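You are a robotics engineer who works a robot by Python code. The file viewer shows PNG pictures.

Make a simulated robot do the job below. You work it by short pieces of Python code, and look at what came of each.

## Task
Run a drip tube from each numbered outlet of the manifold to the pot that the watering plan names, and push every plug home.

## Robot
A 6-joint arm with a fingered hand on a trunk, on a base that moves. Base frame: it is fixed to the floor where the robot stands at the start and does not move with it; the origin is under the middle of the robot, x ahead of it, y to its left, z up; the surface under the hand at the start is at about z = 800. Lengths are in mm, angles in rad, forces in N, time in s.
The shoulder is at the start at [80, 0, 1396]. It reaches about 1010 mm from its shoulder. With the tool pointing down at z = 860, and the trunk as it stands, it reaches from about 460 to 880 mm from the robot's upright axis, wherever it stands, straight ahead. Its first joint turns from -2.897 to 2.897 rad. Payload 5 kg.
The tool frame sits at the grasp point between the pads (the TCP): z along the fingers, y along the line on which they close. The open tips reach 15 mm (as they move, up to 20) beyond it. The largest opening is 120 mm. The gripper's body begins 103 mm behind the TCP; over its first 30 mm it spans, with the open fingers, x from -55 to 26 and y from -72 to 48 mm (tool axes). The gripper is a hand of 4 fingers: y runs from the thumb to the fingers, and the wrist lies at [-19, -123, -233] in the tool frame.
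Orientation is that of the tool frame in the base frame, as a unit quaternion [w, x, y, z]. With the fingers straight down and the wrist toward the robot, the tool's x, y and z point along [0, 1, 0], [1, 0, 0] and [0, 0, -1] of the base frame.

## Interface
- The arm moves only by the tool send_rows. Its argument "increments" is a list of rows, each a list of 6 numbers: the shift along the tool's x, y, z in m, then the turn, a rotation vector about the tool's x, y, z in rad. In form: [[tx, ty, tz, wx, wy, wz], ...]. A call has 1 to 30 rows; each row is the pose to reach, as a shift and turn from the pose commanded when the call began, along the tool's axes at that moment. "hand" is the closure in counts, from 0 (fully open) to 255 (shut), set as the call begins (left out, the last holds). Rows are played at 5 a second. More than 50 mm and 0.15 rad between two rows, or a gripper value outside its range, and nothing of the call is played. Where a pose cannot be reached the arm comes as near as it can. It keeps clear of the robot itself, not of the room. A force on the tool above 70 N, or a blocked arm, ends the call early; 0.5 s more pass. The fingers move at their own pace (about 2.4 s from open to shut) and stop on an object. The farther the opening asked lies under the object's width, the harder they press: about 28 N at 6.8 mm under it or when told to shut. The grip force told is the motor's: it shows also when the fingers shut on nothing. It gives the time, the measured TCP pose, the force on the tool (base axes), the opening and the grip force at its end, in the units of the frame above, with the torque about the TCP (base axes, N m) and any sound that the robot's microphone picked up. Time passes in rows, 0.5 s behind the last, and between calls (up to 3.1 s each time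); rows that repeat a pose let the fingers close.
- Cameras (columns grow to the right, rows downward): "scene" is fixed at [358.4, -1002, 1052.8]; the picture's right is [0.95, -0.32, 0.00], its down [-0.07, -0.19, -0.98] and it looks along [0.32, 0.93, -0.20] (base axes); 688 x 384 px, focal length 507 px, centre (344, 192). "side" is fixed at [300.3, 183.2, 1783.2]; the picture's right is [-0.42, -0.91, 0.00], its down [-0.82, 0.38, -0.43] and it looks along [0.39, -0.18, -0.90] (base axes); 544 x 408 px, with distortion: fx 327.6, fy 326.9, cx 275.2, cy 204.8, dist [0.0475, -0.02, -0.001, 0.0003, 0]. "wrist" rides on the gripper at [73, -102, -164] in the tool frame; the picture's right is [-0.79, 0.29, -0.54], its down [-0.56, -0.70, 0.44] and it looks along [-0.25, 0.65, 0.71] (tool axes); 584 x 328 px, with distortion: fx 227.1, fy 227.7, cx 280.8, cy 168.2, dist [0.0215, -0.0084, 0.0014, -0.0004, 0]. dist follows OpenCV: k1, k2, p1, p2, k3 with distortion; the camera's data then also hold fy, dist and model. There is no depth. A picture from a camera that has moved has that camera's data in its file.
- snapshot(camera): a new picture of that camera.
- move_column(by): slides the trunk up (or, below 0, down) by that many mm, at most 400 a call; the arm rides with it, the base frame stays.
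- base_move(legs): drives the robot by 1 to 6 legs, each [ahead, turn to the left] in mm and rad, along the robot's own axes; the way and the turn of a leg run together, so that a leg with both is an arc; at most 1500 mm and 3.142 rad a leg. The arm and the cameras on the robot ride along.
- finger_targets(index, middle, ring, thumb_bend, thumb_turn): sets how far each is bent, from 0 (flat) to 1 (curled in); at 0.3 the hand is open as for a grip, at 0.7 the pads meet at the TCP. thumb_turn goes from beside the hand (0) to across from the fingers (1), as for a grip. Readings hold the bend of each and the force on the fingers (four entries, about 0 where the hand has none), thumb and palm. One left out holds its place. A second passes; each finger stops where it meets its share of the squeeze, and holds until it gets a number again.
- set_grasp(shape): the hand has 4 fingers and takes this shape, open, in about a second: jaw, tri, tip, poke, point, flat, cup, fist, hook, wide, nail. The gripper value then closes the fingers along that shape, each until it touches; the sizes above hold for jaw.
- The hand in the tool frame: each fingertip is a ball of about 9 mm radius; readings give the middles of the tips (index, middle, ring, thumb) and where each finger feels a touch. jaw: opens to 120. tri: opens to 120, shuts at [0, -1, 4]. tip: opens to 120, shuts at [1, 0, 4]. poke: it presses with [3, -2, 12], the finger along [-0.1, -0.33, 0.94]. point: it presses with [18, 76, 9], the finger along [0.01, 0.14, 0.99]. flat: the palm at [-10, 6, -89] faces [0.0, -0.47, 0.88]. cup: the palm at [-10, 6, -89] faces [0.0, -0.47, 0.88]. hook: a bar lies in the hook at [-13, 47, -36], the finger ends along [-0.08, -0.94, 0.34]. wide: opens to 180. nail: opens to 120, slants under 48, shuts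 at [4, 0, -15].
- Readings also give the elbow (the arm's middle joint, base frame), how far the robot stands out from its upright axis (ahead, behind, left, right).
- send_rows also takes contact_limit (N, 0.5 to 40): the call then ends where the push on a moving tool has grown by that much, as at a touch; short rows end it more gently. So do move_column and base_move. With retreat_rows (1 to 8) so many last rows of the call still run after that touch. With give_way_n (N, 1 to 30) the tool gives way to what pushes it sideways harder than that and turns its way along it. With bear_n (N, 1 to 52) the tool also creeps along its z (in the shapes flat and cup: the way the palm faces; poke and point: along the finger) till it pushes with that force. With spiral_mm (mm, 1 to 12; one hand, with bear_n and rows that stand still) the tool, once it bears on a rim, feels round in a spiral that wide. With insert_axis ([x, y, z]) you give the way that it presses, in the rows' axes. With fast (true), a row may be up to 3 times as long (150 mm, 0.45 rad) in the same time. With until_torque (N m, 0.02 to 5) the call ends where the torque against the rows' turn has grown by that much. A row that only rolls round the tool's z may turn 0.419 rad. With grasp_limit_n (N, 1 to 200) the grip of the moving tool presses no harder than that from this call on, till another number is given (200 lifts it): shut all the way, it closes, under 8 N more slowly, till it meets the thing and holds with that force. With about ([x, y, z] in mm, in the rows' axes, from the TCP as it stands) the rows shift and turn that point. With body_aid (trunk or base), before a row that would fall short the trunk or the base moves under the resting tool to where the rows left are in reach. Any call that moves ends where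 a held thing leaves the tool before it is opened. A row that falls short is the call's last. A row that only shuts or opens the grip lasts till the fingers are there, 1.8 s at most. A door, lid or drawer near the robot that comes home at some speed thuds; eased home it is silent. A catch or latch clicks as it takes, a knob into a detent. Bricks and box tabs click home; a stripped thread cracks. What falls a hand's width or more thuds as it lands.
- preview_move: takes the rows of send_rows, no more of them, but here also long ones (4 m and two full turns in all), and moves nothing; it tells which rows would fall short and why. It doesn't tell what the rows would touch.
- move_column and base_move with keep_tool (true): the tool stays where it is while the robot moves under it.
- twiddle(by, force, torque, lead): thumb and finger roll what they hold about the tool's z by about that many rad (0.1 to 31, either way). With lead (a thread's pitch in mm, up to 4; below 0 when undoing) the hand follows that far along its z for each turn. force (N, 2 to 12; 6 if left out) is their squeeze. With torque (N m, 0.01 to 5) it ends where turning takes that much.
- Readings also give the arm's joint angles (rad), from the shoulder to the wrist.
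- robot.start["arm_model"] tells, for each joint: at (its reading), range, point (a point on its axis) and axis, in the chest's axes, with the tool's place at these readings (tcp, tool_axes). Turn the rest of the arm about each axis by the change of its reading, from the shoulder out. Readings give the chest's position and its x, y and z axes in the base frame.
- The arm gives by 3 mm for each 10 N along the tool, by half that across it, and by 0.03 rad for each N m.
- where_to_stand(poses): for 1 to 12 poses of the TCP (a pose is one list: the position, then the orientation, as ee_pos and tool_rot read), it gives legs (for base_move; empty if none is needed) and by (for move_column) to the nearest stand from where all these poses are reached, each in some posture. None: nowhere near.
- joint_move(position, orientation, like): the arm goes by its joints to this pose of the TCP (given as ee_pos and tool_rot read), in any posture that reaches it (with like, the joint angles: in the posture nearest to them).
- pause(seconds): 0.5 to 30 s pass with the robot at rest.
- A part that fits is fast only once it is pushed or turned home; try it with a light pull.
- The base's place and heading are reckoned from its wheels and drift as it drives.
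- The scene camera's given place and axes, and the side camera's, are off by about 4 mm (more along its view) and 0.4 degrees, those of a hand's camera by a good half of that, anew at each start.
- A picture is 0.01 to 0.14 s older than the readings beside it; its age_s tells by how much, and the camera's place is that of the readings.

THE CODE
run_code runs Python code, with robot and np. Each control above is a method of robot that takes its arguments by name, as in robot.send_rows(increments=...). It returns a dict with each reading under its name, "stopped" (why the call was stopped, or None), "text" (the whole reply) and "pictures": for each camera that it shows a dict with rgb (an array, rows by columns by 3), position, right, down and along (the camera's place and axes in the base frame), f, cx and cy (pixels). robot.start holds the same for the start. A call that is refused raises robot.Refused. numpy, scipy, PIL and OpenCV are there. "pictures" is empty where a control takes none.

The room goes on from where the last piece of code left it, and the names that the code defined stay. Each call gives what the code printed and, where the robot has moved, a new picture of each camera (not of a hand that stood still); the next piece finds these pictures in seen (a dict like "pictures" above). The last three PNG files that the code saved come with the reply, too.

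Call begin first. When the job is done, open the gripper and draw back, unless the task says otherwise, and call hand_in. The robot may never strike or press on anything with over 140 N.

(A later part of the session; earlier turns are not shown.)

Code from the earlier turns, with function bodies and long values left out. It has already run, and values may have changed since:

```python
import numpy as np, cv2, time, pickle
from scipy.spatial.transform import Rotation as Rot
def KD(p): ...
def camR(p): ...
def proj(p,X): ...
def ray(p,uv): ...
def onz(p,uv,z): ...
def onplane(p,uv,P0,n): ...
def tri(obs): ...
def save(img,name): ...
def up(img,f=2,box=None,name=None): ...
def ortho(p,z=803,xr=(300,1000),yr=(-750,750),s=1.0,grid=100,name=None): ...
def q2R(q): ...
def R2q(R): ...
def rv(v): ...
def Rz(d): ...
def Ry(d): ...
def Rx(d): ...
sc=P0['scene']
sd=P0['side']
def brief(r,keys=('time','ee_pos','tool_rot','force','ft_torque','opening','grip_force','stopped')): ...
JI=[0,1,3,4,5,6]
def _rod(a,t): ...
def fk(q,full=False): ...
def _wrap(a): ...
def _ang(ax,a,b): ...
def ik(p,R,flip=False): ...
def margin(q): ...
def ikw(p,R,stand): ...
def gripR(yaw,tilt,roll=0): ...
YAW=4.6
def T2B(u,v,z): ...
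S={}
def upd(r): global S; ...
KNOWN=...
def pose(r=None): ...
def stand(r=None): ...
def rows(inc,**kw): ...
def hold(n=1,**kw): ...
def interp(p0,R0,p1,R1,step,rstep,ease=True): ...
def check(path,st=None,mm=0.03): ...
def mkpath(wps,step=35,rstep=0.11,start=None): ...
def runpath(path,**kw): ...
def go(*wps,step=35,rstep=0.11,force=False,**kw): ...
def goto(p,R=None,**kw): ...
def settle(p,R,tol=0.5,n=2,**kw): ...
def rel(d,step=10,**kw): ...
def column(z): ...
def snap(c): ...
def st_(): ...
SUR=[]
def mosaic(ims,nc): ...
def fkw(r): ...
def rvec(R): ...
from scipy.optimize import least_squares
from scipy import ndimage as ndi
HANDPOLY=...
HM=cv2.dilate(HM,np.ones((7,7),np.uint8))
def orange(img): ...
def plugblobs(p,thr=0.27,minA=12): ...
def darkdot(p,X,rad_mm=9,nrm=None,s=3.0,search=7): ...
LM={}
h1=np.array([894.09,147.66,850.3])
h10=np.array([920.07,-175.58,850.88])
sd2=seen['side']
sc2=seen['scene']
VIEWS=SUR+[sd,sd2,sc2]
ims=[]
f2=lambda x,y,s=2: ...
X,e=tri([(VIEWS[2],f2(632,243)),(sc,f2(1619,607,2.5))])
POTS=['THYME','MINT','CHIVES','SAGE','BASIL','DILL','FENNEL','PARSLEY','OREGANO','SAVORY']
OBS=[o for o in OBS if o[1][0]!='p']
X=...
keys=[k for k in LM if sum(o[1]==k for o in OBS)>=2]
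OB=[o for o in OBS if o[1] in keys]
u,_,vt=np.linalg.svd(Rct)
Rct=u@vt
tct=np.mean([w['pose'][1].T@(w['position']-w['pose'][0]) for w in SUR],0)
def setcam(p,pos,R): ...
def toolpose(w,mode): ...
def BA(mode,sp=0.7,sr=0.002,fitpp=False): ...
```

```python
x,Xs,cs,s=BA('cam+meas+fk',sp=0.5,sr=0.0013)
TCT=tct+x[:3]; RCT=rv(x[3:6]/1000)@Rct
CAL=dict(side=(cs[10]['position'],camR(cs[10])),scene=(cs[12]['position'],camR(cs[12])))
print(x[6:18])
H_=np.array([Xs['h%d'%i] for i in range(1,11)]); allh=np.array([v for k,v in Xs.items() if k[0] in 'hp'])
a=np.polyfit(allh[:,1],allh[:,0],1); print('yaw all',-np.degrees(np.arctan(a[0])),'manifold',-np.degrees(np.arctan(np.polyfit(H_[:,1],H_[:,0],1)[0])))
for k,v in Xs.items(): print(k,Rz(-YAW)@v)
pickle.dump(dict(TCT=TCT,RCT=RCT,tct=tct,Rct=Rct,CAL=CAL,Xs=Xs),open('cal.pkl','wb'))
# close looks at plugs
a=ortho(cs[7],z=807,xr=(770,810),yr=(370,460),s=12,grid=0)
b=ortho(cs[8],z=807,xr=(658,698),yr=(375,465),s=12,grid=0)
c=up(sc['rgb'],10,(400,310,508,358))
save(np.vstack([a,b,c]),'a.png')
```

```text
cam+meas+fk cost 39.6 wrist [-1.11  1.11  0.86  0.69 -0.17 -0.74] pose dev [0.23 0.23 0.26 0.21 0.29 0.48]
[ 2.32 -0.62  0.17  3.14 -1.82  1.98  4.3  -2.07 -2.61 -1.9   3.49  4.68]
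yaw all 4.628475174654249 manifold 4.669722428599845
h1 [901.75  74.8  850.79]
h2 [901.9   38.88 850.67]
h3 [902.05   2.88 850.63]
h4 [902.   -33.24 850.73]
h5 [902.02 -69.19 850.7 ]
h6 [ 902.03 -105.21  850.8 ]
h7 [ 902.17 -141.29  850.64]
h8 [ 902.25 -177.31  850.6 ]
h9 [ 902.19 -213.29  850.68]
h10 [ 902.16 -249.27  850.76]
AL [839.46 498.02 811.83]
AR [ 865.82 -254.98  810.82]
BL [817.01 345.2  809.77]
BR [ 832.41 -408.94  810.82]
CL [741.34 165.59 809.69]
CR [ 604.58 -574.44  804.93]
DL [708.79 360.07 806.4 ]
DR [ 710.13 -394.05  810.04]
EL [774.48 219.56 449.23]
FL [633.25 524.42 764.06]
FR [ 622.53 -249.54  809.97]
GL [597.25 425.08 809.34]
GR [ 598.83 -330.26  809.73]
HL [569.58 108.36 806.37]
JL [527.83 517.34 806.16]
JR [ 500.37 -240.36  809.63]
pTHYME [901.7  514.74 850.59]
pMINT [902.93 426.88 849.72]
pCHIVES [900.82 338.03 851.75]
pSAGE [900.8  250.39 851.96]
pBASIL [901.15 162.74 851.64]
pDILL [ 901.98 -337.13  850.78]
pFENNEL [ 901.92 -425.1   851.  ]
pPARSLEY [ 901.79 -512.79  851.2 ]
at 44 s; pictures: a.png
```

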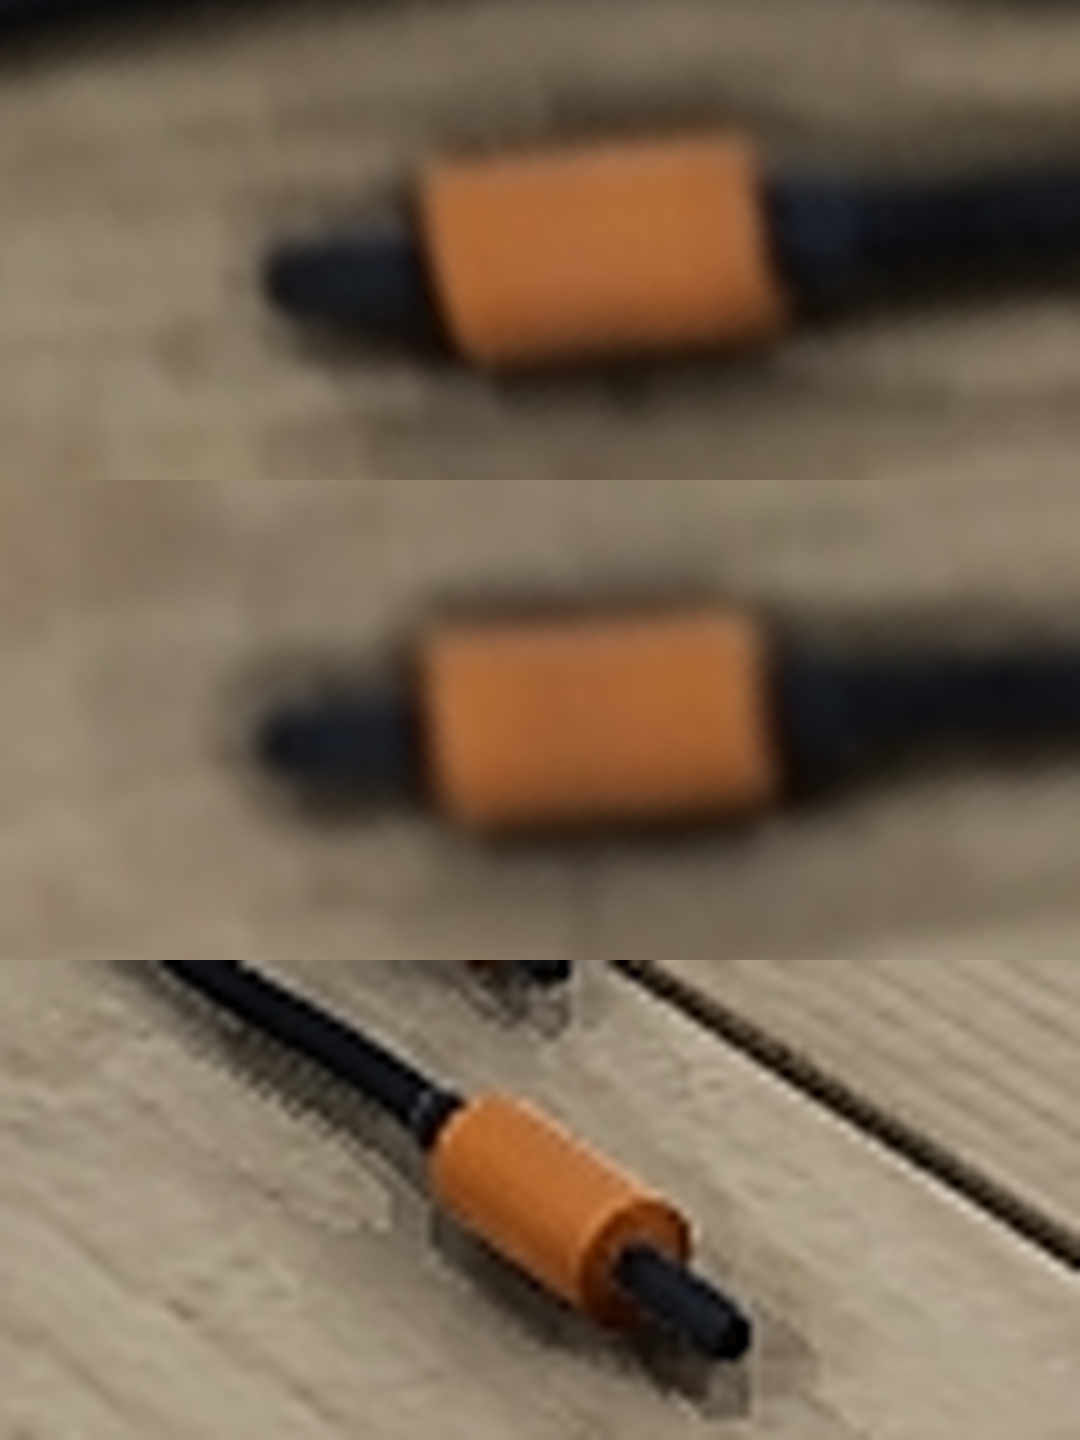

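```python
VC=-87.2; UF=902.0; ZH=850.7
SOCK={i:VC+162-36*(i-1) for i in range(1,11)}
for k,n in enumerate(['BASIL','SAGE','CHIVES','MINT','THYME']): SOCK[n]=VC+250+88*k
for k,n in enumerate(['DILL','FENNEL','PARSLEY','OREGANO','SAVORY']): SOCK[n]=VC-250-88*k
PLAN={1:'DILL',2:'MINT',3:'BASIL',4:'THYME',5:'PARSLEY',6:'SAGE',7:'SAVORY',8:'CHIVES',9:'FENNEL',10:'OREGANO'}
def score(p,R,st):
    q,D=ikw(p,R,st)
    if q is None: return -1
    _,_,P,_=fk(q,True); el=P[2]; ez=el[2]+st[3]
    er=np.hypot(el[0]-80,el[1])*np.sign(q[1])
    s=min(margin(q),abs(q[4])-0.2,(q[2]-0.3),(ez-915)/150,(q[1]+0.1))
    return s
def bestz(p,R,st):
    zs=np.arange(1100,1551,25); s=[score(p,R,(st[0],st[1],st[2],z)) for z in zs]
    i=int(np.argmax(s)); return zs[i],s[i]
PL={k:Rz(-YAW)@v for k,v in LM.items() if k[0] in 'ABCDEFGHIJ'}
for tilt in (30,45):
  for (u,v,h) in [(230,0,0),(280,20,0),(250,110,90),(250,-230,90)]:
    b=T2B(u,v,0); st=(b[0],b[1],np.radians(h+YAW))
    print('tilt',tilt,'stand',u,v,h)
    print('  sock',' '.join('%s:%d/%.2f'%((k,)+bestz(T2B(888,SOCK[k],850),gripR(YAW,tilt),st)) for k in ['THYME','MINT','BASIL',1,5,10,'DILL','OREGANO','SAVORY']))
    print('  L',' '.join('%s:%d/%.2f'%((k[0],)+bestz(T2B(*X),gripR(90,tilt),st)) for k,X in PL.items() if k[1]=='L'))
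    print('  R',' '.join('%s:%d/%.2f'%((k[0],)+bestz(T2B(*X),gripR(-87,tilt),st)) for k,X in PL.items() if k[1]=='R'))
```

```text
tilt 30 stand 230 0 0
  sock THYME:1100/-1.00 MINT:1250/0.19 BASIL:1500/0.52 1:1550/0.44 5:1550/0.32 10:1550/0.37 DILL:1550/0.44 OREGANO:1275/0.64 SAVORY:1125/0.44
  L A:1400/0.56 B:1500/0.29 C:1550/-0.01 D:1550/0.12 E:1550/-0.20 F:1550/0.32 G:1550/0.08 H:1550/-0.41 I:1550/-0.35 J:1550/0.25
  R A:1250/-0.06 B:1225/0.08 C:1375/0.38 D:1400/0.17 E:1350/0.33 F:1475/0.01 G:1475/0.16 H:1325/0.43 I:1450/0.43 J:1500/0.02
tilt 30 stand 280 20 0
  sock THYME:1175/0.09 MINT:1375/0.26 BASIL:1550/0.41 1:1550/0.28 5:1550/0.18 10:1550/0.25 DILL:1550/0.36 OREGANO:1325/0.68 SAVORY:1175/0.49
  L A:1450/0.43 B:1550/0.20 C:1550/-0.13 D:1550/-0.00 E:1550/-0.32 F:1550/0.21 G:1550/-0.01 H:1550/-0.50 I:1550/-0.45 J:1550/0.18
  R A:1325/-0.02 B:1300/0.14 C:1400/0.46 D:1425/0.21 E:1375/0.39 F:1475/0.06 G:1500/0.20 H:1325/0.46 I:1450/0.48 J:1550/-0.03
tilt 30 stand 250 110 90
  sock THYME:1325/0.36 MINT:1400/0.46 BASIL:1525/0.50 1:1550/0.51 5:1525/0.53 10:1350/0.67 DILL:1300/0.62 OREGANO:1100/-1.00 SAVORY:1100/-1.00
  L A:1450/0.42 B:1525/0.32 C:1550/0.21 D:1550/0.05 E:1550/-0.04 F:1550/0.00 G:1550/-0.15 H:1550/-0.08 I:1550/-0.28 J:1550/-0.14
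  R A:1100/-1.00 B:1100/-1.00 C:1100/-1.00 D:1100/-1.00 E:1100/-1.00 F:1400/0.21 G:1375/0.30 H:1100/-1.00 I:1150/0.31 J:1475/0.31
tilt 30 stand 250 -230 90
  sock THYME:1100/-1.00 MINT:1100/-1.00 BASIL:1325/0.34 1:1425/0.46 5:1500/0.56 10:1550/0.51 DILL:1550/0.50 OREGANO:1375/0.70 SAVORY:1275/0.60
  L A:1175/0.45 B:1350/0.61 C:1525/0.23 D:1450/0.45 E:1550/0.11 F:1375/0.66 G:1500/0.49 H:1550/-0.18 I:1550/0.00 J:1400/0.60
  R A:1100/-1.00 B:1175/-0.12 C:1425/0.23 D:1375/-0.05 E:1400/0.16 F:1550/0.19 G:1550/0.03 H:1425/0.31 I:1475/0.21 J:1550/0.04
tilt 45 stand 230 0 0
  sock THYME:1100/-1.00 MINT:1275/0.27 BASIL:1450/0.40 1:1525/0.31 5:1550/0.24 10:1550/0.29 DILL:1475/0.31 OREGANO:1300/0.51 SAVORY:1200/0.48
  L A:1350/0.45 B:1450/0.21 C:1550/0.03 D:1500/0.04 E:1550/-0.18 F:1525/0.22 G:1550/0.04 H:1550/-0.34 I:1550/-0.36 J:1550/0.19
  R A:1225/-0.13 B:1200/0.04 C:1325/0.36 D:1350/0.09 E:1300/0.30 F:1550/0.21 G:1550/0.09 H:1300/0.43 I:1375/0.37 J:1550/0.06
tilt 45 stand 280 20 0
  sock THYME:1225/0.18 MINT:1325/0.25 BASIL:1500/0.29 1:1550/0.21 5:1550/0.10 10:1550/0.18 DILL:1500/0.24 OREGANO:1300/0.50 SAVORY:1225/0.50
  L A:1400/0.33 B:1500/0.12 C:1550/-0.09 D:1550/-0.05 E:1550/-0.29 F:1550/0.15 G:1550/-0.06 H:1550/-0.39 I:1550/-0.46 J:1550/0.12
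  R A:1325/-0.05 B:1275/0.08 C:1325/0.41 D:1375/0.13 E:1325/0.35 F:1550/0.08 G:1400/0.12 H:1300/0.46 I:1400/0.37 J:1550/-0.02
tilt 45 stand 250 110 90
  sock THYME:1300/0.39 MINT:1350/0.48 BASIL:1525/0.41 1:1550/0.41 5:1500/0.39 10:1350/0.54 DILL:1300/0.52 OREGANO:1100/-1.00 SAVORY:1100/-1.00
  L A:1425/0.37 B:1525/0.37 C:1550/0.33 D:1550/0.09 E:1550/0.05 F:1550/-0.03 G:1550/-0.15 H:1550/0.05 I:1550/-0.18 J:1550/-0.17
  R A:1100/-1.00 B:1100/-1.00 C:1100/-1.00 D:1125/0.21 E:1100/-1.00 F:1350/0.16 G:1325/0.27 H:1100/-1.00 I:1200/0.37 J:1400/0.24
tilt 45 stand 250 -230 90
  sock THYME:1100/-1.00 MINT:1100/-1.00 BASIL:1325/0.40 1:1350/0.48 5:1450/0.43 10:1550/0.39 DILL:1550/0.41 OREGANO:1350/0.52 SAVORY:1300/0.52
  L A:1225/0.41 B:1350/0.40 C:1500/0.19 D:1400/0.34 E:1525/0.04 F:1350/0.53 G:1450/0.35 H:1550/-0.19 I:1550/-0.03 J:1425/0.49
  R A:1100/-1.00 B:1150/-0.13 C:1350/0.14 D:1400/0.04 E:1325/0.08 F:1500/0.12 G:1525/0.23 H:1350/0.27 I:1400/0.15 J:1550/0.06
at 44 s; pictures: none, as the robot has not moved
```

```python
goto((580,0,1020),gripR(30,20))
column(1480)
upd(robot.base_move(legs=[[0,0.2],[150,0]]))
st_(); print(S['robot x, y, heading'],S['stands out'])
```

```text
t 51.9 p [ 721.8  146.2 1103.3] F [0.7, -0.5, -0.4] open 49.5 grip 0.0 q [-0.159, 0.166, 0.0, 2.257, -0.501, -1.824, 1.038] stand [ 153.5   30.     0.2 1480.1]
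[151.8, 30.7, 0.197] [616.0, 296.0, 338.0, 338.0]
at 52 s; pictures: scene, wrist, side
```

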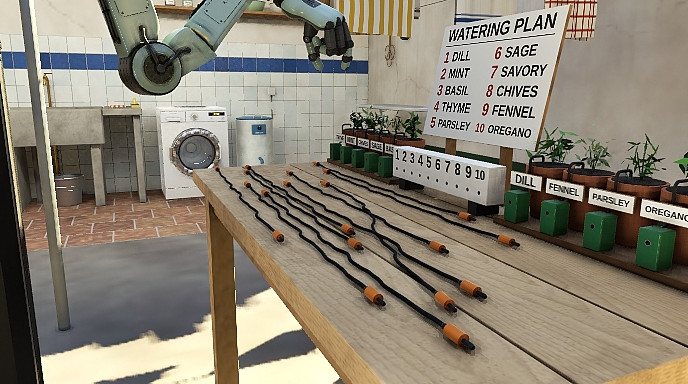

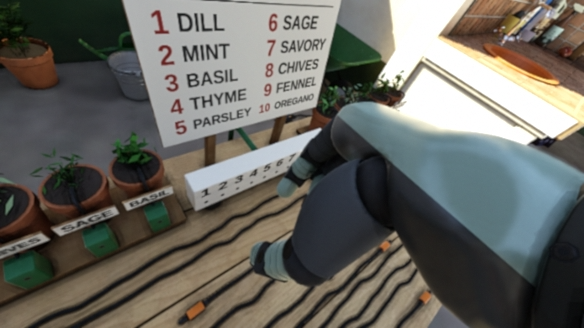

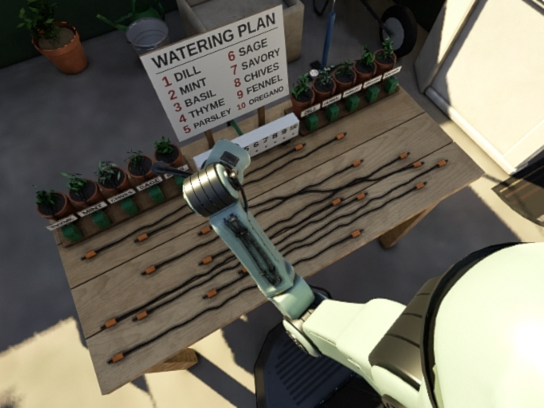

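```python
print(seen['scene']['position'],seen['side']['position'],S['chest axes'])
lib3='''
EX,EY,EZ=np.eye(3)
def fko(r):
    q=np.array(r['joint angles'])[JI]; p,R=fk(q)
    A=np.array(r['chest axes']).T; u,_,vt=np.linalg.svd(A); A=u@vt
    return np.array(r['chest position'])+A@p,A@R
def rvec(R): return Rot.from_matrix(R).as_rotvec()
def avgpose(L):
    return np.mean([l[0] for l in L],0),Rot.from_matrix(np.array([l[1] for l in L])).mean().as_matrix()
def o2t(p,R): return OD[0]@p+OD[1],OD[0]@R
def pose(r=None):
    r=r or S
    return o2t(*avgpose([(np.array(r['ee_pos'],float),q2R(r['tool_rot'])),fko(r)]))
def stand(r=None):
    r=r or S
    c=OD[0]@np.array(r['chest position'])+OD[1];a=OD[0]@np.array(r['chest axes'][0])
    return (c[0],c[1],float(np.arctan2(a[1],a[0])),c[2])
def force(r=None,mean=True):
    r=r or S
    return OD[0]@np.array(r['mean force'] if mean and 'mean force' in r else r['force'])
def setcam(p,pos,R):
    q=dict(p); q['position']=pos; q['right'],q['down'],q['along']=R; return q
def fixcam(p,c):
    return setcam(p,Rz(-YAW)@CAL[c][0],CAL[c][1]@Rz(YAW))
def placew(w):
    p,R=o2t(*w['opose']); w=setcam(w,p+R@TCT,RCT@R.T); w['pose']=(p,R); return w
def snap(c='wrist'):
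    p=robot.snapshot(camera=c)['pictures'][c]
    if c!='wrist': return fixcam(p,c)
    Rc=camR(p).T@Rct; pc=p['position']-Rc@tct
    p['opose']=avgpose([(pc,Rc),(np.array(S['ee_pos'],float),q2R(S['tool_rot'])),fko(S)])
    p['tips']=np.array(S['fingertips'])
    return placew(p)
def hole(k): return np.array([UF,SOCK[k],ZH])
def darkdot(p,X,rad_mm=9,s=3.0,search=7):
    a=EY;b=EZ
    g=np.arange(-rad_mm-search,rad_mm+search+.01,1/s)
    A,B=np.meshgrid(g,g); P=np.asarray(X)+A[...,None]*a+B[...,None]*b
    uv=proj(p,P).astype(np.float32); H,W=p['rgb'].shape[:2]
    c=proj(p,X)
    if not(6<c[0]<W-7 and 6<c[1]<H-7): return None
    gray=p['rgb'][...,1].astype(np.float32)
    im=cv2.remap(gray,uv[...,0],uv[...,1],cv2.INTER_CUBIC,borderMode=cv2.BORDER_REPLICATE)
    d=(ndi.gaussian_filter(im,4.0*s)-ndi.gaussian_filter(im,1.8*s))/(ndi.gaussian_filter(im,4.0*s)+5)
    d2=np.where(A**2+B**2<search**2,d,-9); i,j=np.unravel_index(d2.argmax(),d.shape)
    if A[i,j]**2+B[i,j]**2>(search-0.7)**2: return None
    dj=0.5*(d[i,j-1]-d[i,j+1])/(d[i,j-1]-2*d[i,j]+d[i,j+1]); di=0.5*(d[i-1,j]-d[i+1,j])/(d[i-1,j]-2*d[i,j]+d[i+1,j])
    Xh=np.asarray(X)+(A[i,j]+dj/s)*a+(B[i,j]+di/s)*b
    return proj(p,Xh),float(d[i,j]),Xh
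USED=set()
def seeholes(w,search=7,maxd=520,mincos=0.25):
    out=[]
    for k in SOCK:
        if k in USED: continue
        X=hole(k); c=proj(w,X); d=w['position']-X; D=np.linalg.norm(d)
        if not(6<c[0]<577 and 6<c[1]<321) or HM[int(c[1]),int(c[0])] or D>maxd or -d[0]/D<mincos: continue
        r=darkdot(w,X,search=search)
        if r and r[1]>0.05: out.append((k,r[0],r[2]-X,r[1]))
    return out
def localize(ws,search=8,sp=5,sth=0.5,apply=True,verbose=True):
    global OD
    obs=[seeholes(w,search) for w in ws]; c0=np.array(stand()[:2]+(0,))
    def corr(x):
        R=Rz(x[2]); return R,c0-R@c0+np.array([x[0],x[1],0])
    def res(x):
        R,t=corr(x); r=[x[:2]/sp,x[2:3]/sth]
        for i,(w,ob) in enumerate(zip(ws,obs)):
            e=x[3+6*i:9+6*i]; r+=[e[:3]/0.4,e[3:]/1.2]
            if not ob: continue
            w2=setcam(w,R@w['position']+t+e[:3],camR(w)@R.T@rv(e[3:]/1000))
            r.append(((proj(w2,[hole(o[0]) for o in ob])-[o[1] for o in ob])/0.25).ravel())
        return np.concatenate(r)
    s=least_squares(res,np.zeros(3+6*len(ws)),loss='soft_l1',f_scale=2)
    cov=np.linalg.inv(s.jac.T@s.jac)
    if verbose: print('localize',[[o[0] for o in ob] for ob in obs],'d',s.x[:3],'sd',np.sqrt(np.diag(cov)[:3]),'cost %.1f'%s.cost)
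    if apply:
        R,t=corr(s.x); OD=(R@OD[0],R@OD[1]+t)
    return s.x[:3]
def top(c='side',name='top.png',s=1.0,z=805):
    return ortho(snap(c),z=z,xr=(440,960),yr=(-760,600),s=s,name=name)
'''
OD=(Rz(-YAW),np.zeros(3))
open('lib3.py','w').write(lib3); exec(lib3)
hold(2); w=snap()
for o in seeholes(w,10): print(o)
localize([w],search=10,apply=False); st_()
```

```text
[  358.4 -1002.   1052.8] [ 300.3  183.2 1783.2] [[0.9799, 0.1994, -0.0017], [-0.1994, 0.9799, 0.0], [0.0017, 0.0004, 1.0]]
(1, array([205.54, 201.39]), array([0.  , 1.43, 0.62]), 0.24197790026664734)
(2, array([221.74, 194.37]), array([0.  , 1.76, 1.17]), 0.21190841495990753)
(3, array([236.83, 187.95]), array([0.  , 1.82, 1.26]), 0.17740698158740997)
('BASIL', array([159.37, 221.26]), array([ 0.  ,  1.22, -0.28]), 0.1313125640153885)
('SAGE', array([101.27, 246.13]), array([ 0.  ,  1.28, -0.58]), 0.15699373185634613)
('CHIVES', array([ 27.11, 277.97]), array([ 0.  ,  1.46, -1.  ]), 0.16972164809703827)
localize [[1, 2, 3, 'BASIL', 'SAGE', 'CHIVES']] d [-0.67  1.1  -0.18] sd [0.8  1.65 0.11] cost 0.4
t 52.5 p [ 729.68   86.77 1102.66] F [0.4, -0.1, -0.3] open 49.5 grip 0.0 q [-0.159, 0.164, 0.0, 2.258, -0.501, -1.824, 1.038] stand [ 152.22   17.85    0.12 1480.6 ]
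at 52 s; pictures: scene, wrist, side
```

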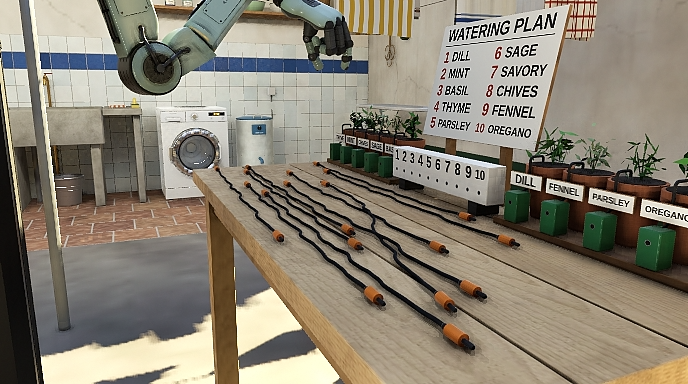

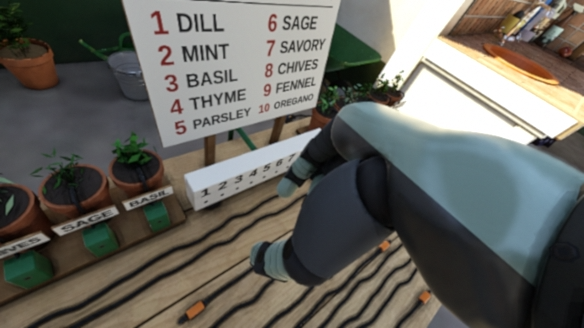

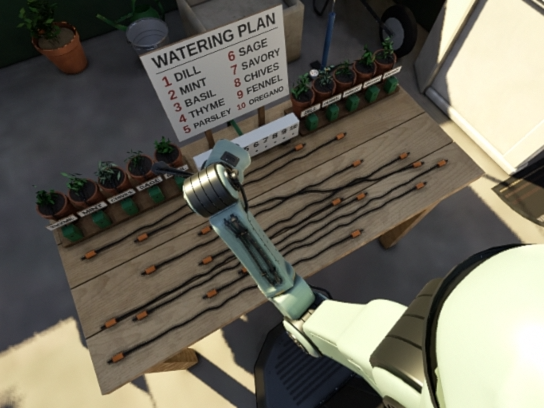

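```python
lib4='''
PC=np.array([0.7,-0.6,4.3]); TILT=30; ZT=800.7; ZP=ZT+7.5
def tcp_for(X,R): return np.asarray(X,float)-R@PC
def pinch(r=None):
    p,R=pose(r); return p+R@PC
def pathscore(path,st): return min(score(p,R,st) for p,R in path)
def colz(path,prefer=None):
    st=stand(); zs=np.arange(1150,1551,25.); sub=path[::2]+[path[-1]]
    s=np.array([pathscore(sub,st[:3]+(z,)) for z in zs])
    s2=np.minimum(s,0.3)-np.abs(zs-st[3])/4000
    i=int(np.argmax(s2)); return zs[i],s[i]
def column(z,keep=True):
    by=z-S['chest position'][2]
    if abs(by)>14:
        return upd(robot.move_column(by=float(np.clip(by,-400,400)),keep_tool=keep))
def prep(*wps):
    "set the trunk height for this path"
    path=[pose()]+mkpath(wps); z,s=colz(path)
    if s<0.0: raise RuntimeError('no trunk height: z %d score %.2f'%(z,s))
    column(z); return z,s
def orng(img):
    f=img.astype(np.float32); return np.clip(f[...,0]-1.22*f[...,1],0,None)
def axis_of(yaw,pitch=0):
    y,p=np.radians([yaw,pitch]); return np.array([np.cos(y)*np.cos(p),np.sin(y)*np.cos(p),np.sin(p)])
def cyl_pts(C,a,s0,s1,r,n=24):
    e1=np.cross(a,EZ if abs(a[2])<.9 else EX); e1/=np.linalg.norm(e1); e2=np.cross(a,e1)
    t=np.linspace(0,2*np.pi,n,endpoint=False); ring=np.cos(t)[:,None]*e1+np.sin(t)[:,None]*e2
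    return np.vstack([C+a*s0+r*ring,C+a*s1+r*ring])
from scipy.spatial import ConvexHull
def hull_sd(uv,px):
    h=ConvexHull(uv); return (px@h.equations[:,:2].T+h.equations[:,2]).max(1)
from scipy.special import erf
def soft(sd,b=0.9): return 0.5*(1-erf(sd/(b*2**.5)))
def drawplug(im,p,C,a,box,f,col=(0,255,255)):
    for s0,s1,r in((-14,14,7.5),(14,28,2.7)):
        uv=proj(p,cyl_pts(C,a,s0,s1,r)); h=ConvexHull(uv)
        pts=((uv[h.vertices]-box[:2]+.5)*f-.5)
        cv2.polylines(im,[np.round(pts*8).astype(np.int32)],True,col,1,cv2.LINE_AA,3)
def crop(p,X,half=45,f=5):
    c=proj(p,X); H,W=p['rgb'].shape[:2]
    x0=int(np.clip(c[0]-half,0,W-2*half)); y0=int(np.clip(c[1]-half,0,H-2*half))
    box=np.array([x0,y0,x0+2*half,y0+2*half]); return up(p['rgb'],f,box),box
def fingermask(w,grow=1.5):
    "pixels hidden by the thumb and index tips (rough capsules)"
    p,R=w['pose']; m=np.zeros(w['rgb'].shape[:2],np.uint8); T=w['tips']
    th=T[3]; ix=T[0]
    for a,b,r in((th,th+[0,-14,-28],9.8),(th+[0,-14,-28],th+[0,-27,-68],11.5),(ix,ix+[3,12,-26],9.3)):
        for t in np.linspace(0,1,8):
            X=p+R@(a+(b-a)*t); c=proj(w,X); rr=r*w['f']/((X-w['position'])@camR(w)[2])*1.05+grow
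            cv2.circle(m,(int(c[0]*8),int(c[1]*8)),int(rr*8),1,-1,8,3)
    return m>0
def fitlying(p,X0,yaw0,z=None,rad=25,wrist=True,show=None):
    z=ZP if z is None else z
    o=orng(p['rgb']); X0=np.array([X0[0],X0[1],z])
    lab,n=ndi.label(o>22); best=None
    for i in range(1,n+1):
        ys,xs=np.nonzero(lab==i)
        if len(xs)<(25 if wrist else 6): continue
        X=onz(p,np.array([xs.mean(),ys.mean()]),z); d=np.linalg.norm(X-X0)
        if d<rad and(best is None or d<best[0]): best=(d,X,xs,ys)
    if best is None: raise RuntimeError('plug not seen')
    _,X,xs,ys=best; H,W=o.shape
    yy,xx=np.mgrid[max(0,ys.min()-6):min(H,ys.max()+7),max(0,xs.min()-6):min(W,xs.max()+7)]
    lev=np.percentile(o[ys,xs],50); ok=np.ones(xx.shape,bool)
    if wrist: ok=~fingermask(p)[yy,xx]
    px=np.c_[xx[ok],yy[ok]].astype(float); val=np.clip(o[yy,xx][ok]/lev,0,1)
    def res(x): return soft(hull_sd(proj(p,cyl_pts(np.array([x[0],x[1],z]),axis_of(x[2]),-14,14,7.5)),px))-val
    s=min((least_squares(res,[X[0],X[1],yaw0+d],diff_step=None,x_scale=[1,1,3],max_nfev=30) for d in(0,-35,35)),key=lambda s:s.cost)
    C=np.array([s.x[0],s.x[1],z]); yaw=(s.x[2]-yaw0+90)%180-90+yaw0
    im,box=crop(p,C,45 if wrist else 15,5 if wrist else 15); drawplug(im,p,C,axis_of(yaw),box,5 if wrist else 15)
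    if show is not None: show.append(im)
    return C,yaw,float(np.sqrt(2*s.cost/max(1,val.sum())))
'''
open('lib4.py','w').write(lib4); exec(lib4)
X=np.array([817,345,ZP]); R=gripR(92,TILT)
wps=[(tcp_for(X+[-20,-10,110],R),R),(tcp_for(X+[0,-12,40],R),R)]
print(prep(*wps,(tcp_for(X,R),R)))
go(*wps,hand=190); hold(2)
w=snap(); ims=[]
print(fitlying(w,X,92,show=ims)); localize([w],apply=False)
im=w['rgb'].copy(); m=fingermask(w); im[m]=(im[m]*0.6+[80,0,0]).astype(np.uint8)
ims.append(up(im,2,(150,90,375,315)))
save(np.hstack(ims),'a.png'); st_()
```

```text
(np.float64(1500.0), np.float64(0.1870251544479916))
(array([817.69, 344.73, 808.2 ]), np.float64(80.20686842097878), 0.2343321386620667)
localize [['MINT', 'THYME']] d [-1.05  0.05 -0.13] sd [1.95 2.93 0.22] cost 0.5
t 56.7 p [816.48 327.15 853.  ] F [0.0, -0.3, 0.1] open 29.8 grip 0.0 q [-0.213, 0.309, 0.0, 1.15, 0.33, -0.698, 0.311] stand [ 151.13   17.94    0.12 1496.3 ]
at 57 s; pictures: scene, wrist, side, a.png
```

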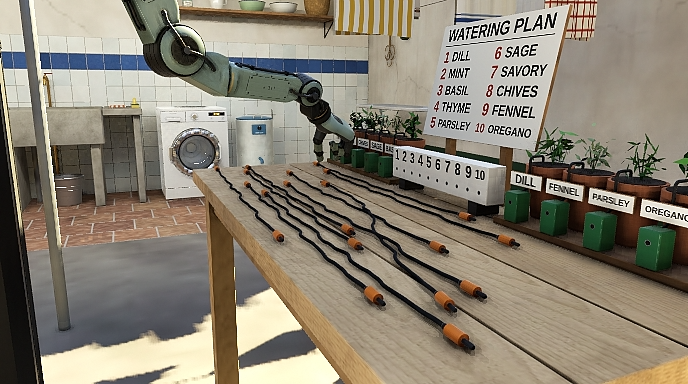

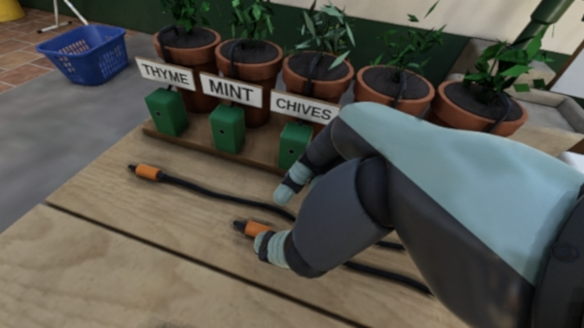

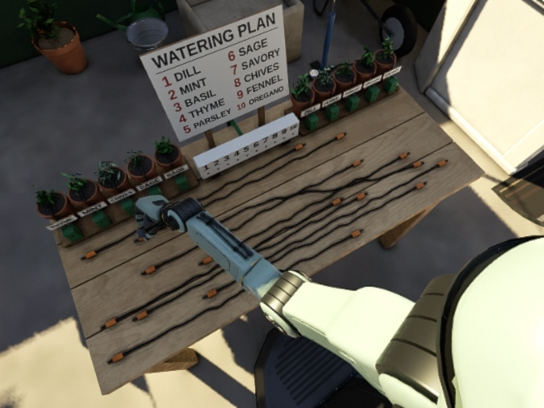

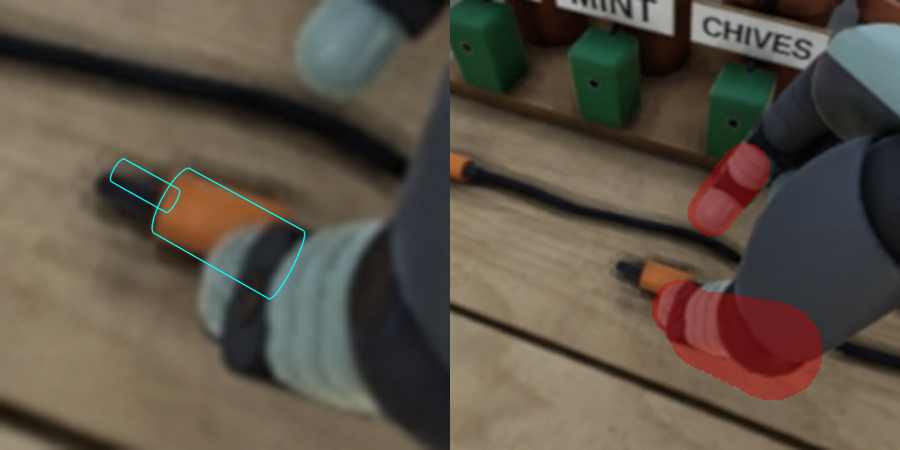

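```python
def viewpose(X,yaw,tilt=None):
    R=gripR(yaw,TILT if tilt is None else tilt); a=axis_of(yaw); n=np.cross(EZ,a)
    return tcp_for(np.array([X[0],X[1],ZP])-40*a+18*n+[0,0,32],R),R
go(viewpose(X,92)); hold(2)
w=snap(); ims=[]
C,yaw,e=fitlying(w,X,92,show=ims); print(C,yaw,e)
print(fitlying(snap('side'),X,92,show=ims,wrist=False))
save(np.hstack(ims),'a.png'); st_()
```

```text
[819.01 345.93 808.2 ] 91.2301084491567 0.2769639592504864
(array([817.99, 344.93, 808.2 ]), np.float64(98.69644970200628), 0.16305768545570076)
t 58.1 p [801.56 302.23 843.36] F [-0.3, -0.2, 0.9] open 29.8 grip 0.2 q [-0.178, 0.248, 0.0, 1.216, 0.347, -0.712, 0.265] stand [ 152.35   18.24    0.12 1495.4 ]
at 58 s; pictures: scene, wrist, side, a.png
```

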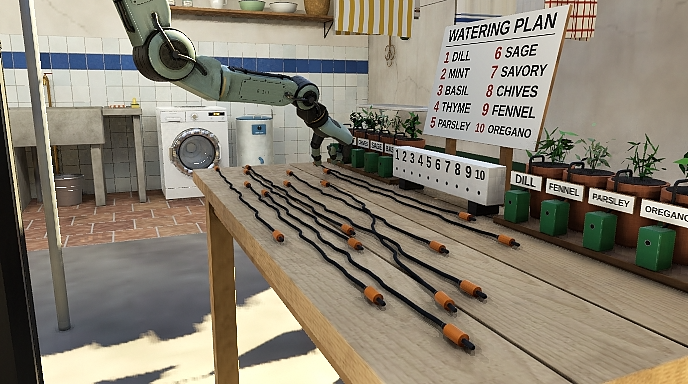

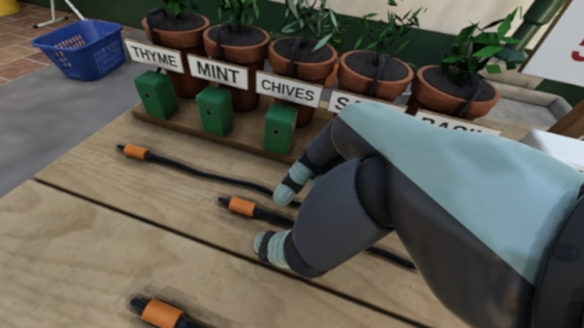

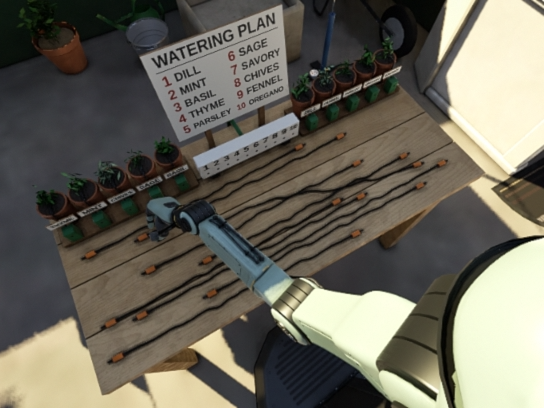

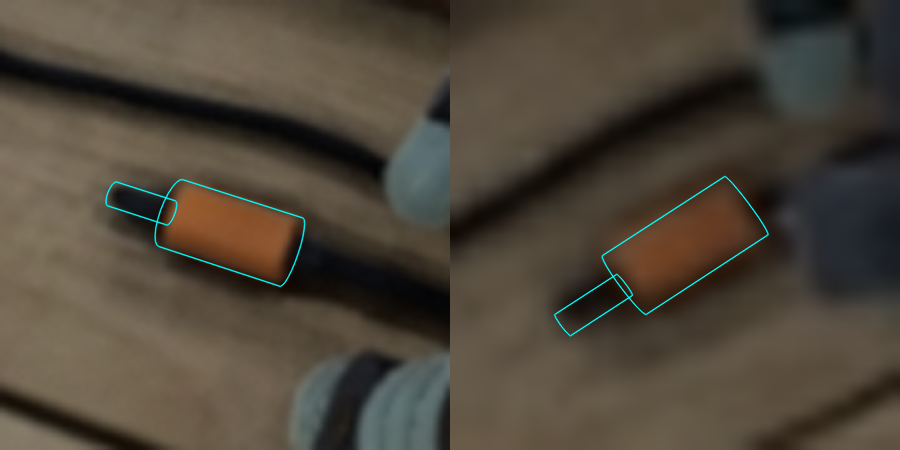

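```python
C=np.array([818.5,345.5,ZP]); R=gripR(91.5,TILT)
goto(tcp_for(C+[0,0,28],R),R,hand=204,step=20)
goto(tcp_for(C+[0,0,14],R),R,step=10); hold(2); print(pinch(),force(),S['fingertips'])
goto(tcp_for(C+[0,0,-3],R),R,step=1.5,contact_limit=3)
print(pinch(),force(),S['fingertips'],S['finger forces'])
hold(3); print(pinch(),force(),S['fingertips'],S['finger forces'])
w=snap(); im,box=crop(w,pinch(),60,5); save(im,'a.png')
```

```text
[818.94 346.04 822.46] [-0.43 -0.34  0.17] [[1.4, 20.9, 5.3], [-11.6, -4.6, -54.9], [-33.0, -7.9, -64.4], [0.2, -22.8, 2.6]]
   >> stopped in row 9: the force on the tool changed by as much as was asked; the commanded pose now lies on the row's line, as far along as the tool got ['touch: [-, -, -, [-7.8, -23.5, 14.3]]', "stopped in row 9: the force on the tool changed by as much as was asked; the commanded pose now lies on the row's line, as far along as the tool got"]
[819.9  345.77 812.86] [-0.05 -0.6  -0.7 ] [[1.4, 20.9, 5.3], [-11.6, -4.6, -54.9], [-33.0, -7.9, -64.4], [0.2, -22.8, 2.6]] [0.0, 0.0, 0.0, 0.0, 0.3, 0.0]
   >> None ['touch: [-, -, -, [-6.3, -24.1, 14.0]]']
[820.1  345.76 813.28] [ 0.19 -0.12  1.15] [[1.4, 20.9, 5.3], [-11.6, -4.6, -54.9], [-33.0, -7.9, -64.4], [0.2, -22.8, 2.6]] [0.1, 0.1, 0.0, 0.0, 0.7, 0.0]
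at 64 s; pictures: scene, wrist, side, a.png
```

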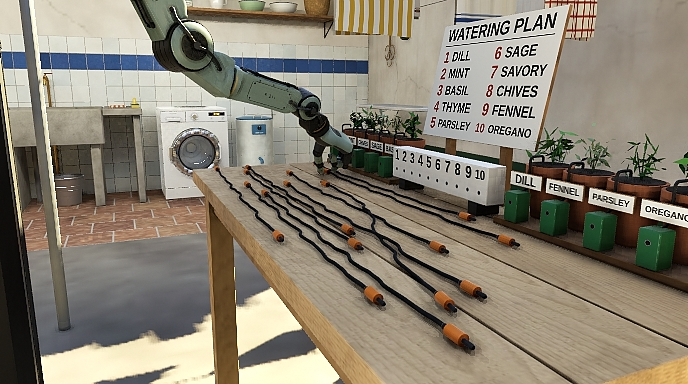

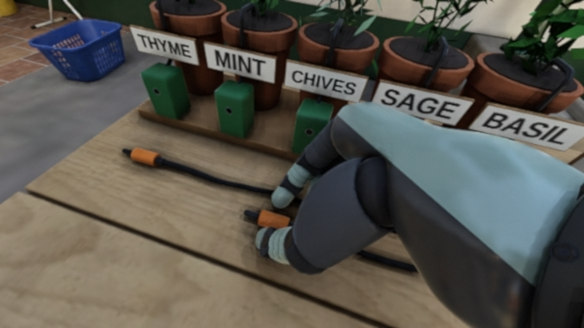

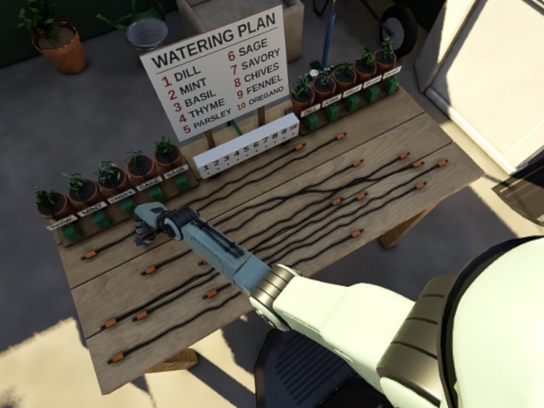

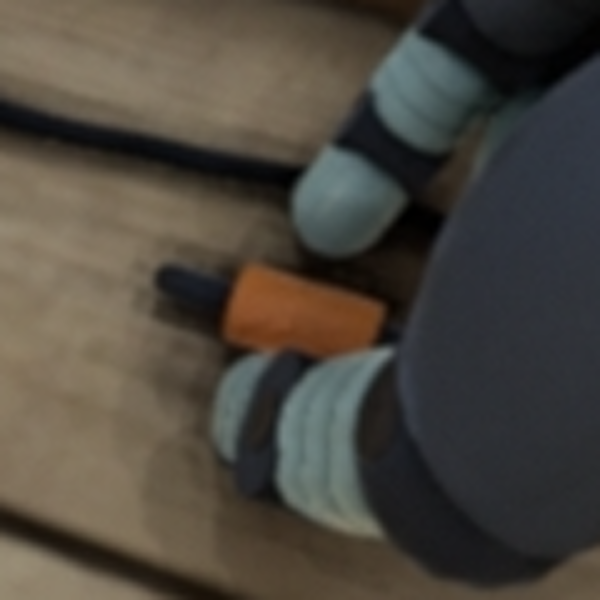

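```python
KNOWN.add('touch')
def hs(): print('pinch',pinch(),'F',force(),'open',S['opening'],'grip',S['grip_force'],'tips',S['fingertips'][0],S['fingertips'][3],'ff',S['finger forces'],'touch',S.get('touch'))
hold(4,hand=255); hs()
ims=[crop(snap(),pinch(),45,5)[0]]
rel([0,0,30],step=6); hold(2); hs()
w=snap(); ims.append(crop(w,pinch(),45,5)[0])
ims.append(crop(snap('scene'),pinch(),22,10)[0]); ims[-1]=cv2.resize(ims[-1],(450,450))
save(np.hstack(ims),'a.png')
```

```text
pinch [821.08 346.35 816.59] F [0.03 0.03 4.3 ] open 4.4 grip 27.6 tips [4.3, 3.1, 3.1] [1.1, -8.0, 1.1] ff [20.9, 0.0, 0.0, 0.0, 23.8, 0.1] touch [[-1.4, 2.2, 9.2], None, None, [-3.1, -6.6, 7.7]]
   >> stopped in row 4: the held thing left the tool; the commanded pose is now the measured one ['stopped in row 4: the held thing left the tool; the commanded pose is now the measured one']
pinch [820.07 347.13 826.08] F [0.04 0.01 0.14] open 0.0 grip 27.8 tips [2.5, 4.2, 4.8] [-2.1, -5.6, 3.3] ff [0.0, 0.0, 0.0, 0.1, 0.1, 0.0] touch None
at 68 s; pictures: scene, wrist, side, a.png
```

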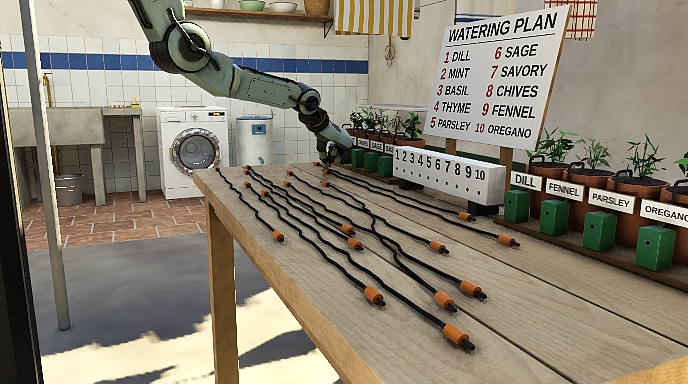

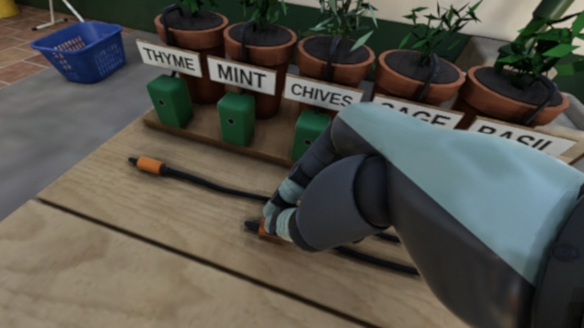

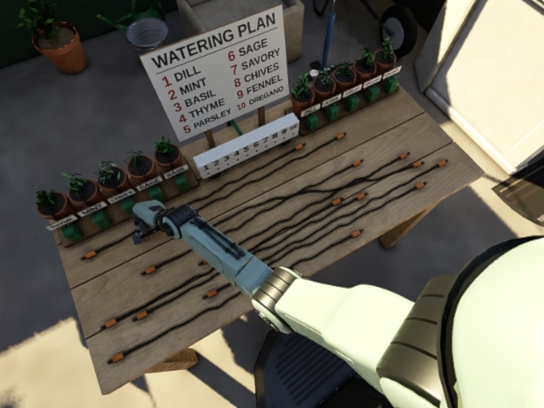

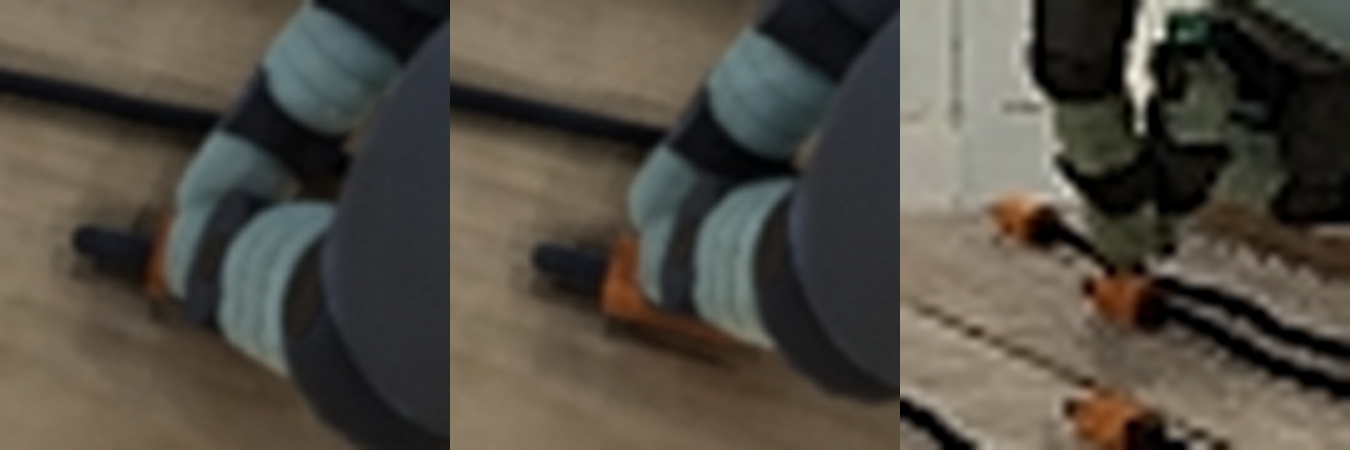

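```python
rel([0,0,20],step=10,hand=200)
go(viewpose(C,92)); hold(2)
ims=[]; C,yaw,e=fitlying(snap(),C,92,show=ims); print(C,yaw,e)
R=gripR(yaw,10); C=C+[-0.5,0,0]
goto(tcp_for(C+[0,0,28],R),R,hand=204,step=20)
goto(tcp_for(C+[0,0,10],R),R,step=10); hold(2); hs()
goto(tcp_for(C+[0,0,-4],R),R,step=1.5,contact_limit=3); hs()
hold(3,bear_n=3); hs()
ims.append(crop(snap(),pinch(),45,5)[0])
hold(6,hand=255,grasp_limit_n=6,bear_n=3); hs()
ims.append(crop(snap(),pinch(),45,5)[0])
save(np.hstack(ims),'a.png')
```

```text
[816.92 346.69 808.2 ] 97.61818343086057 0.25993276715438907
pinch [815.76 345.84 817.54] F [-0.08 -0.22 -0.03] open 26.7 grip 0.0 tips [1.8, 21.1, 3.9] [0.2, -22.0, 2.9] ff [0.0, 0.0, 0.1, 0.0, 0.0, 0.0] touch None
   >> stopped in row 7: the force on the tool changed by as much as was asked; the commanded pose now lies on the row's line, as far along as the tool got ["stopped in row 7: the force on the tool changed by as much as was asked; the commanded pose now lies on the row's line, as far along as the tool got"]
pinch [817.63 346.21 812.45] F [-0.38 -0.97  1.2 ] open 24.4 grip 0.1 tips [1.8, 21.1, 3.9] [0.2, -22.2, 4.5] ff [0.0, 0.0, 0.1, 0.1, 1.7, 0.1] touch [None, None, None, [-6.8, -24.2, 15.4]]
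pinch [817.3  347.08 810.33] F [ 0.12 -0.31  1.7 ] open 27.9 grip 0.0 tips [1.8, 21.1, 3.9] [0.4, -23.0, 3.1] ff [0.0, 0.0, 0.0, 0.0, 1.7, 0.0] touch [None, None, None, [-8.3, -24.1, 14.6]]
pinch [817.87 346.85 810.89] F [-0.88  0.24  2.8 ] open 6.1 grip 6.5 tips [2.3, 11.1, 5.0] [0.2, -15.3, 4.2] ff [6.3, 0.0, 0.0, 0.0, 7.0, 0.0] touch [[1.7, 5.0, 7.0], None, None, [-1.0, -8.4, 7.9]]
at 80 s; pictures: scene, wrist, side, a.png
```

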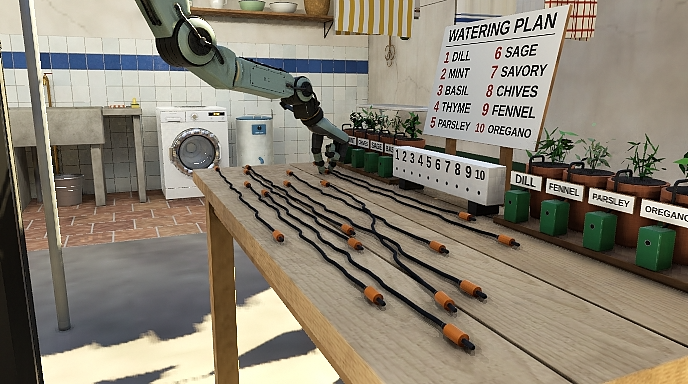

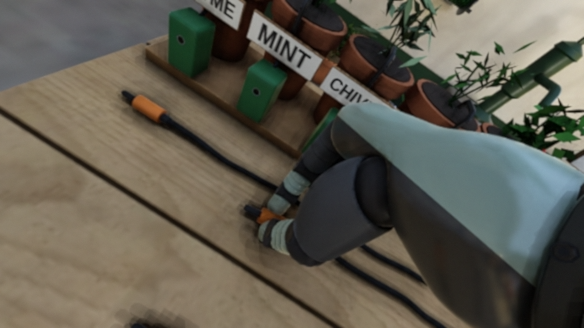

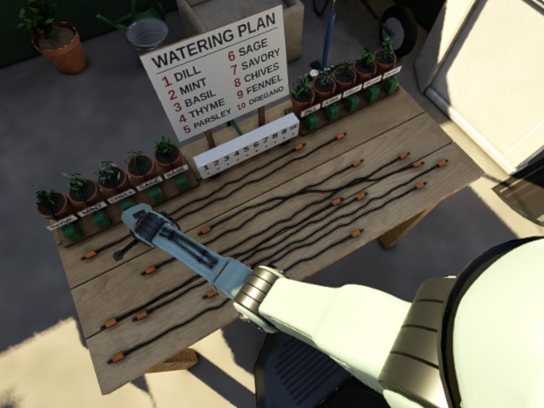

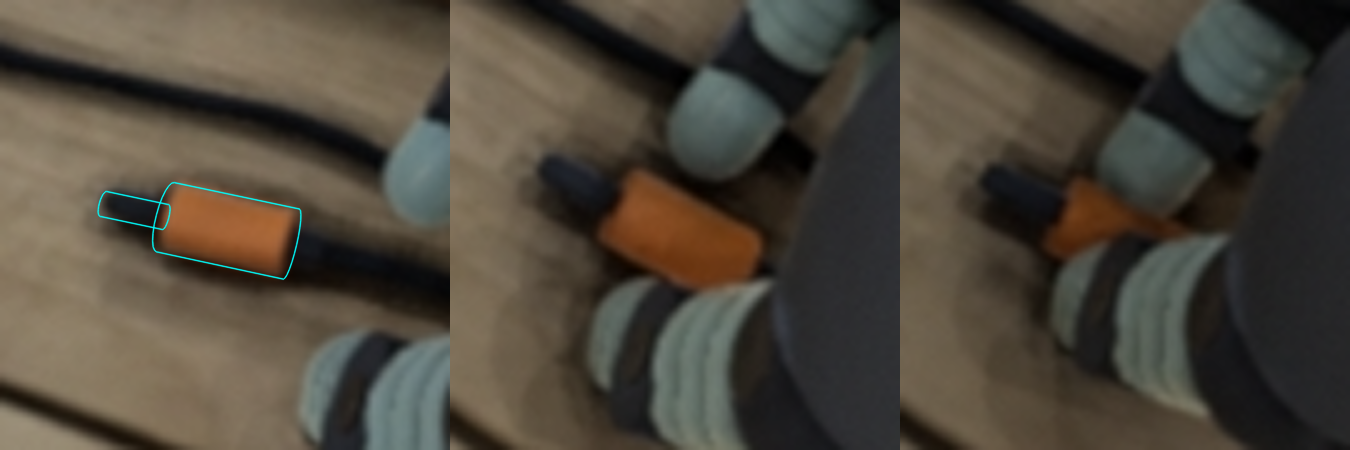

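```python
rel([0,0,24],step=6); hs(); hold(2); hs()
w=snap(); ims=[crop(w,pinch(),45,5)[0]]
ims.append(cv2.resize(crop(snap('scene'),pinch(),22,10)[0],(450,450)))
save(np.hstack(ims),'a.png')
```

```text
pinch [817.82 346.4  833.87] F [ 0.4  -0.03  0.1 ] open 6.1 grip 6.0 tips [2.3, 11.1, 5.0] [0.2, -15.3, 4.2] ff [5.7, 0.1, 0.1, 0.1, 5.3, 0.0] touch [[2.3, 5.1, 7.3], None, None, [0.2, -8.6, 7.5]]
pinch [817.83 346.36 833.67] F [ 0.19 -0.22 -0.08] open 6.1 grip 6.2 tips [2.3, 11.1, 5.0] [0.2, -15.3, 4.2] ff [5.7, 0.0, 0.0, 0.0, 5.2, 0.0] touch [[1.9, 5.0, 6.5], None, None, [0.0, -7.8, 7.2]]
at 82 s; pictures: scene, wrist, side, a.png
```

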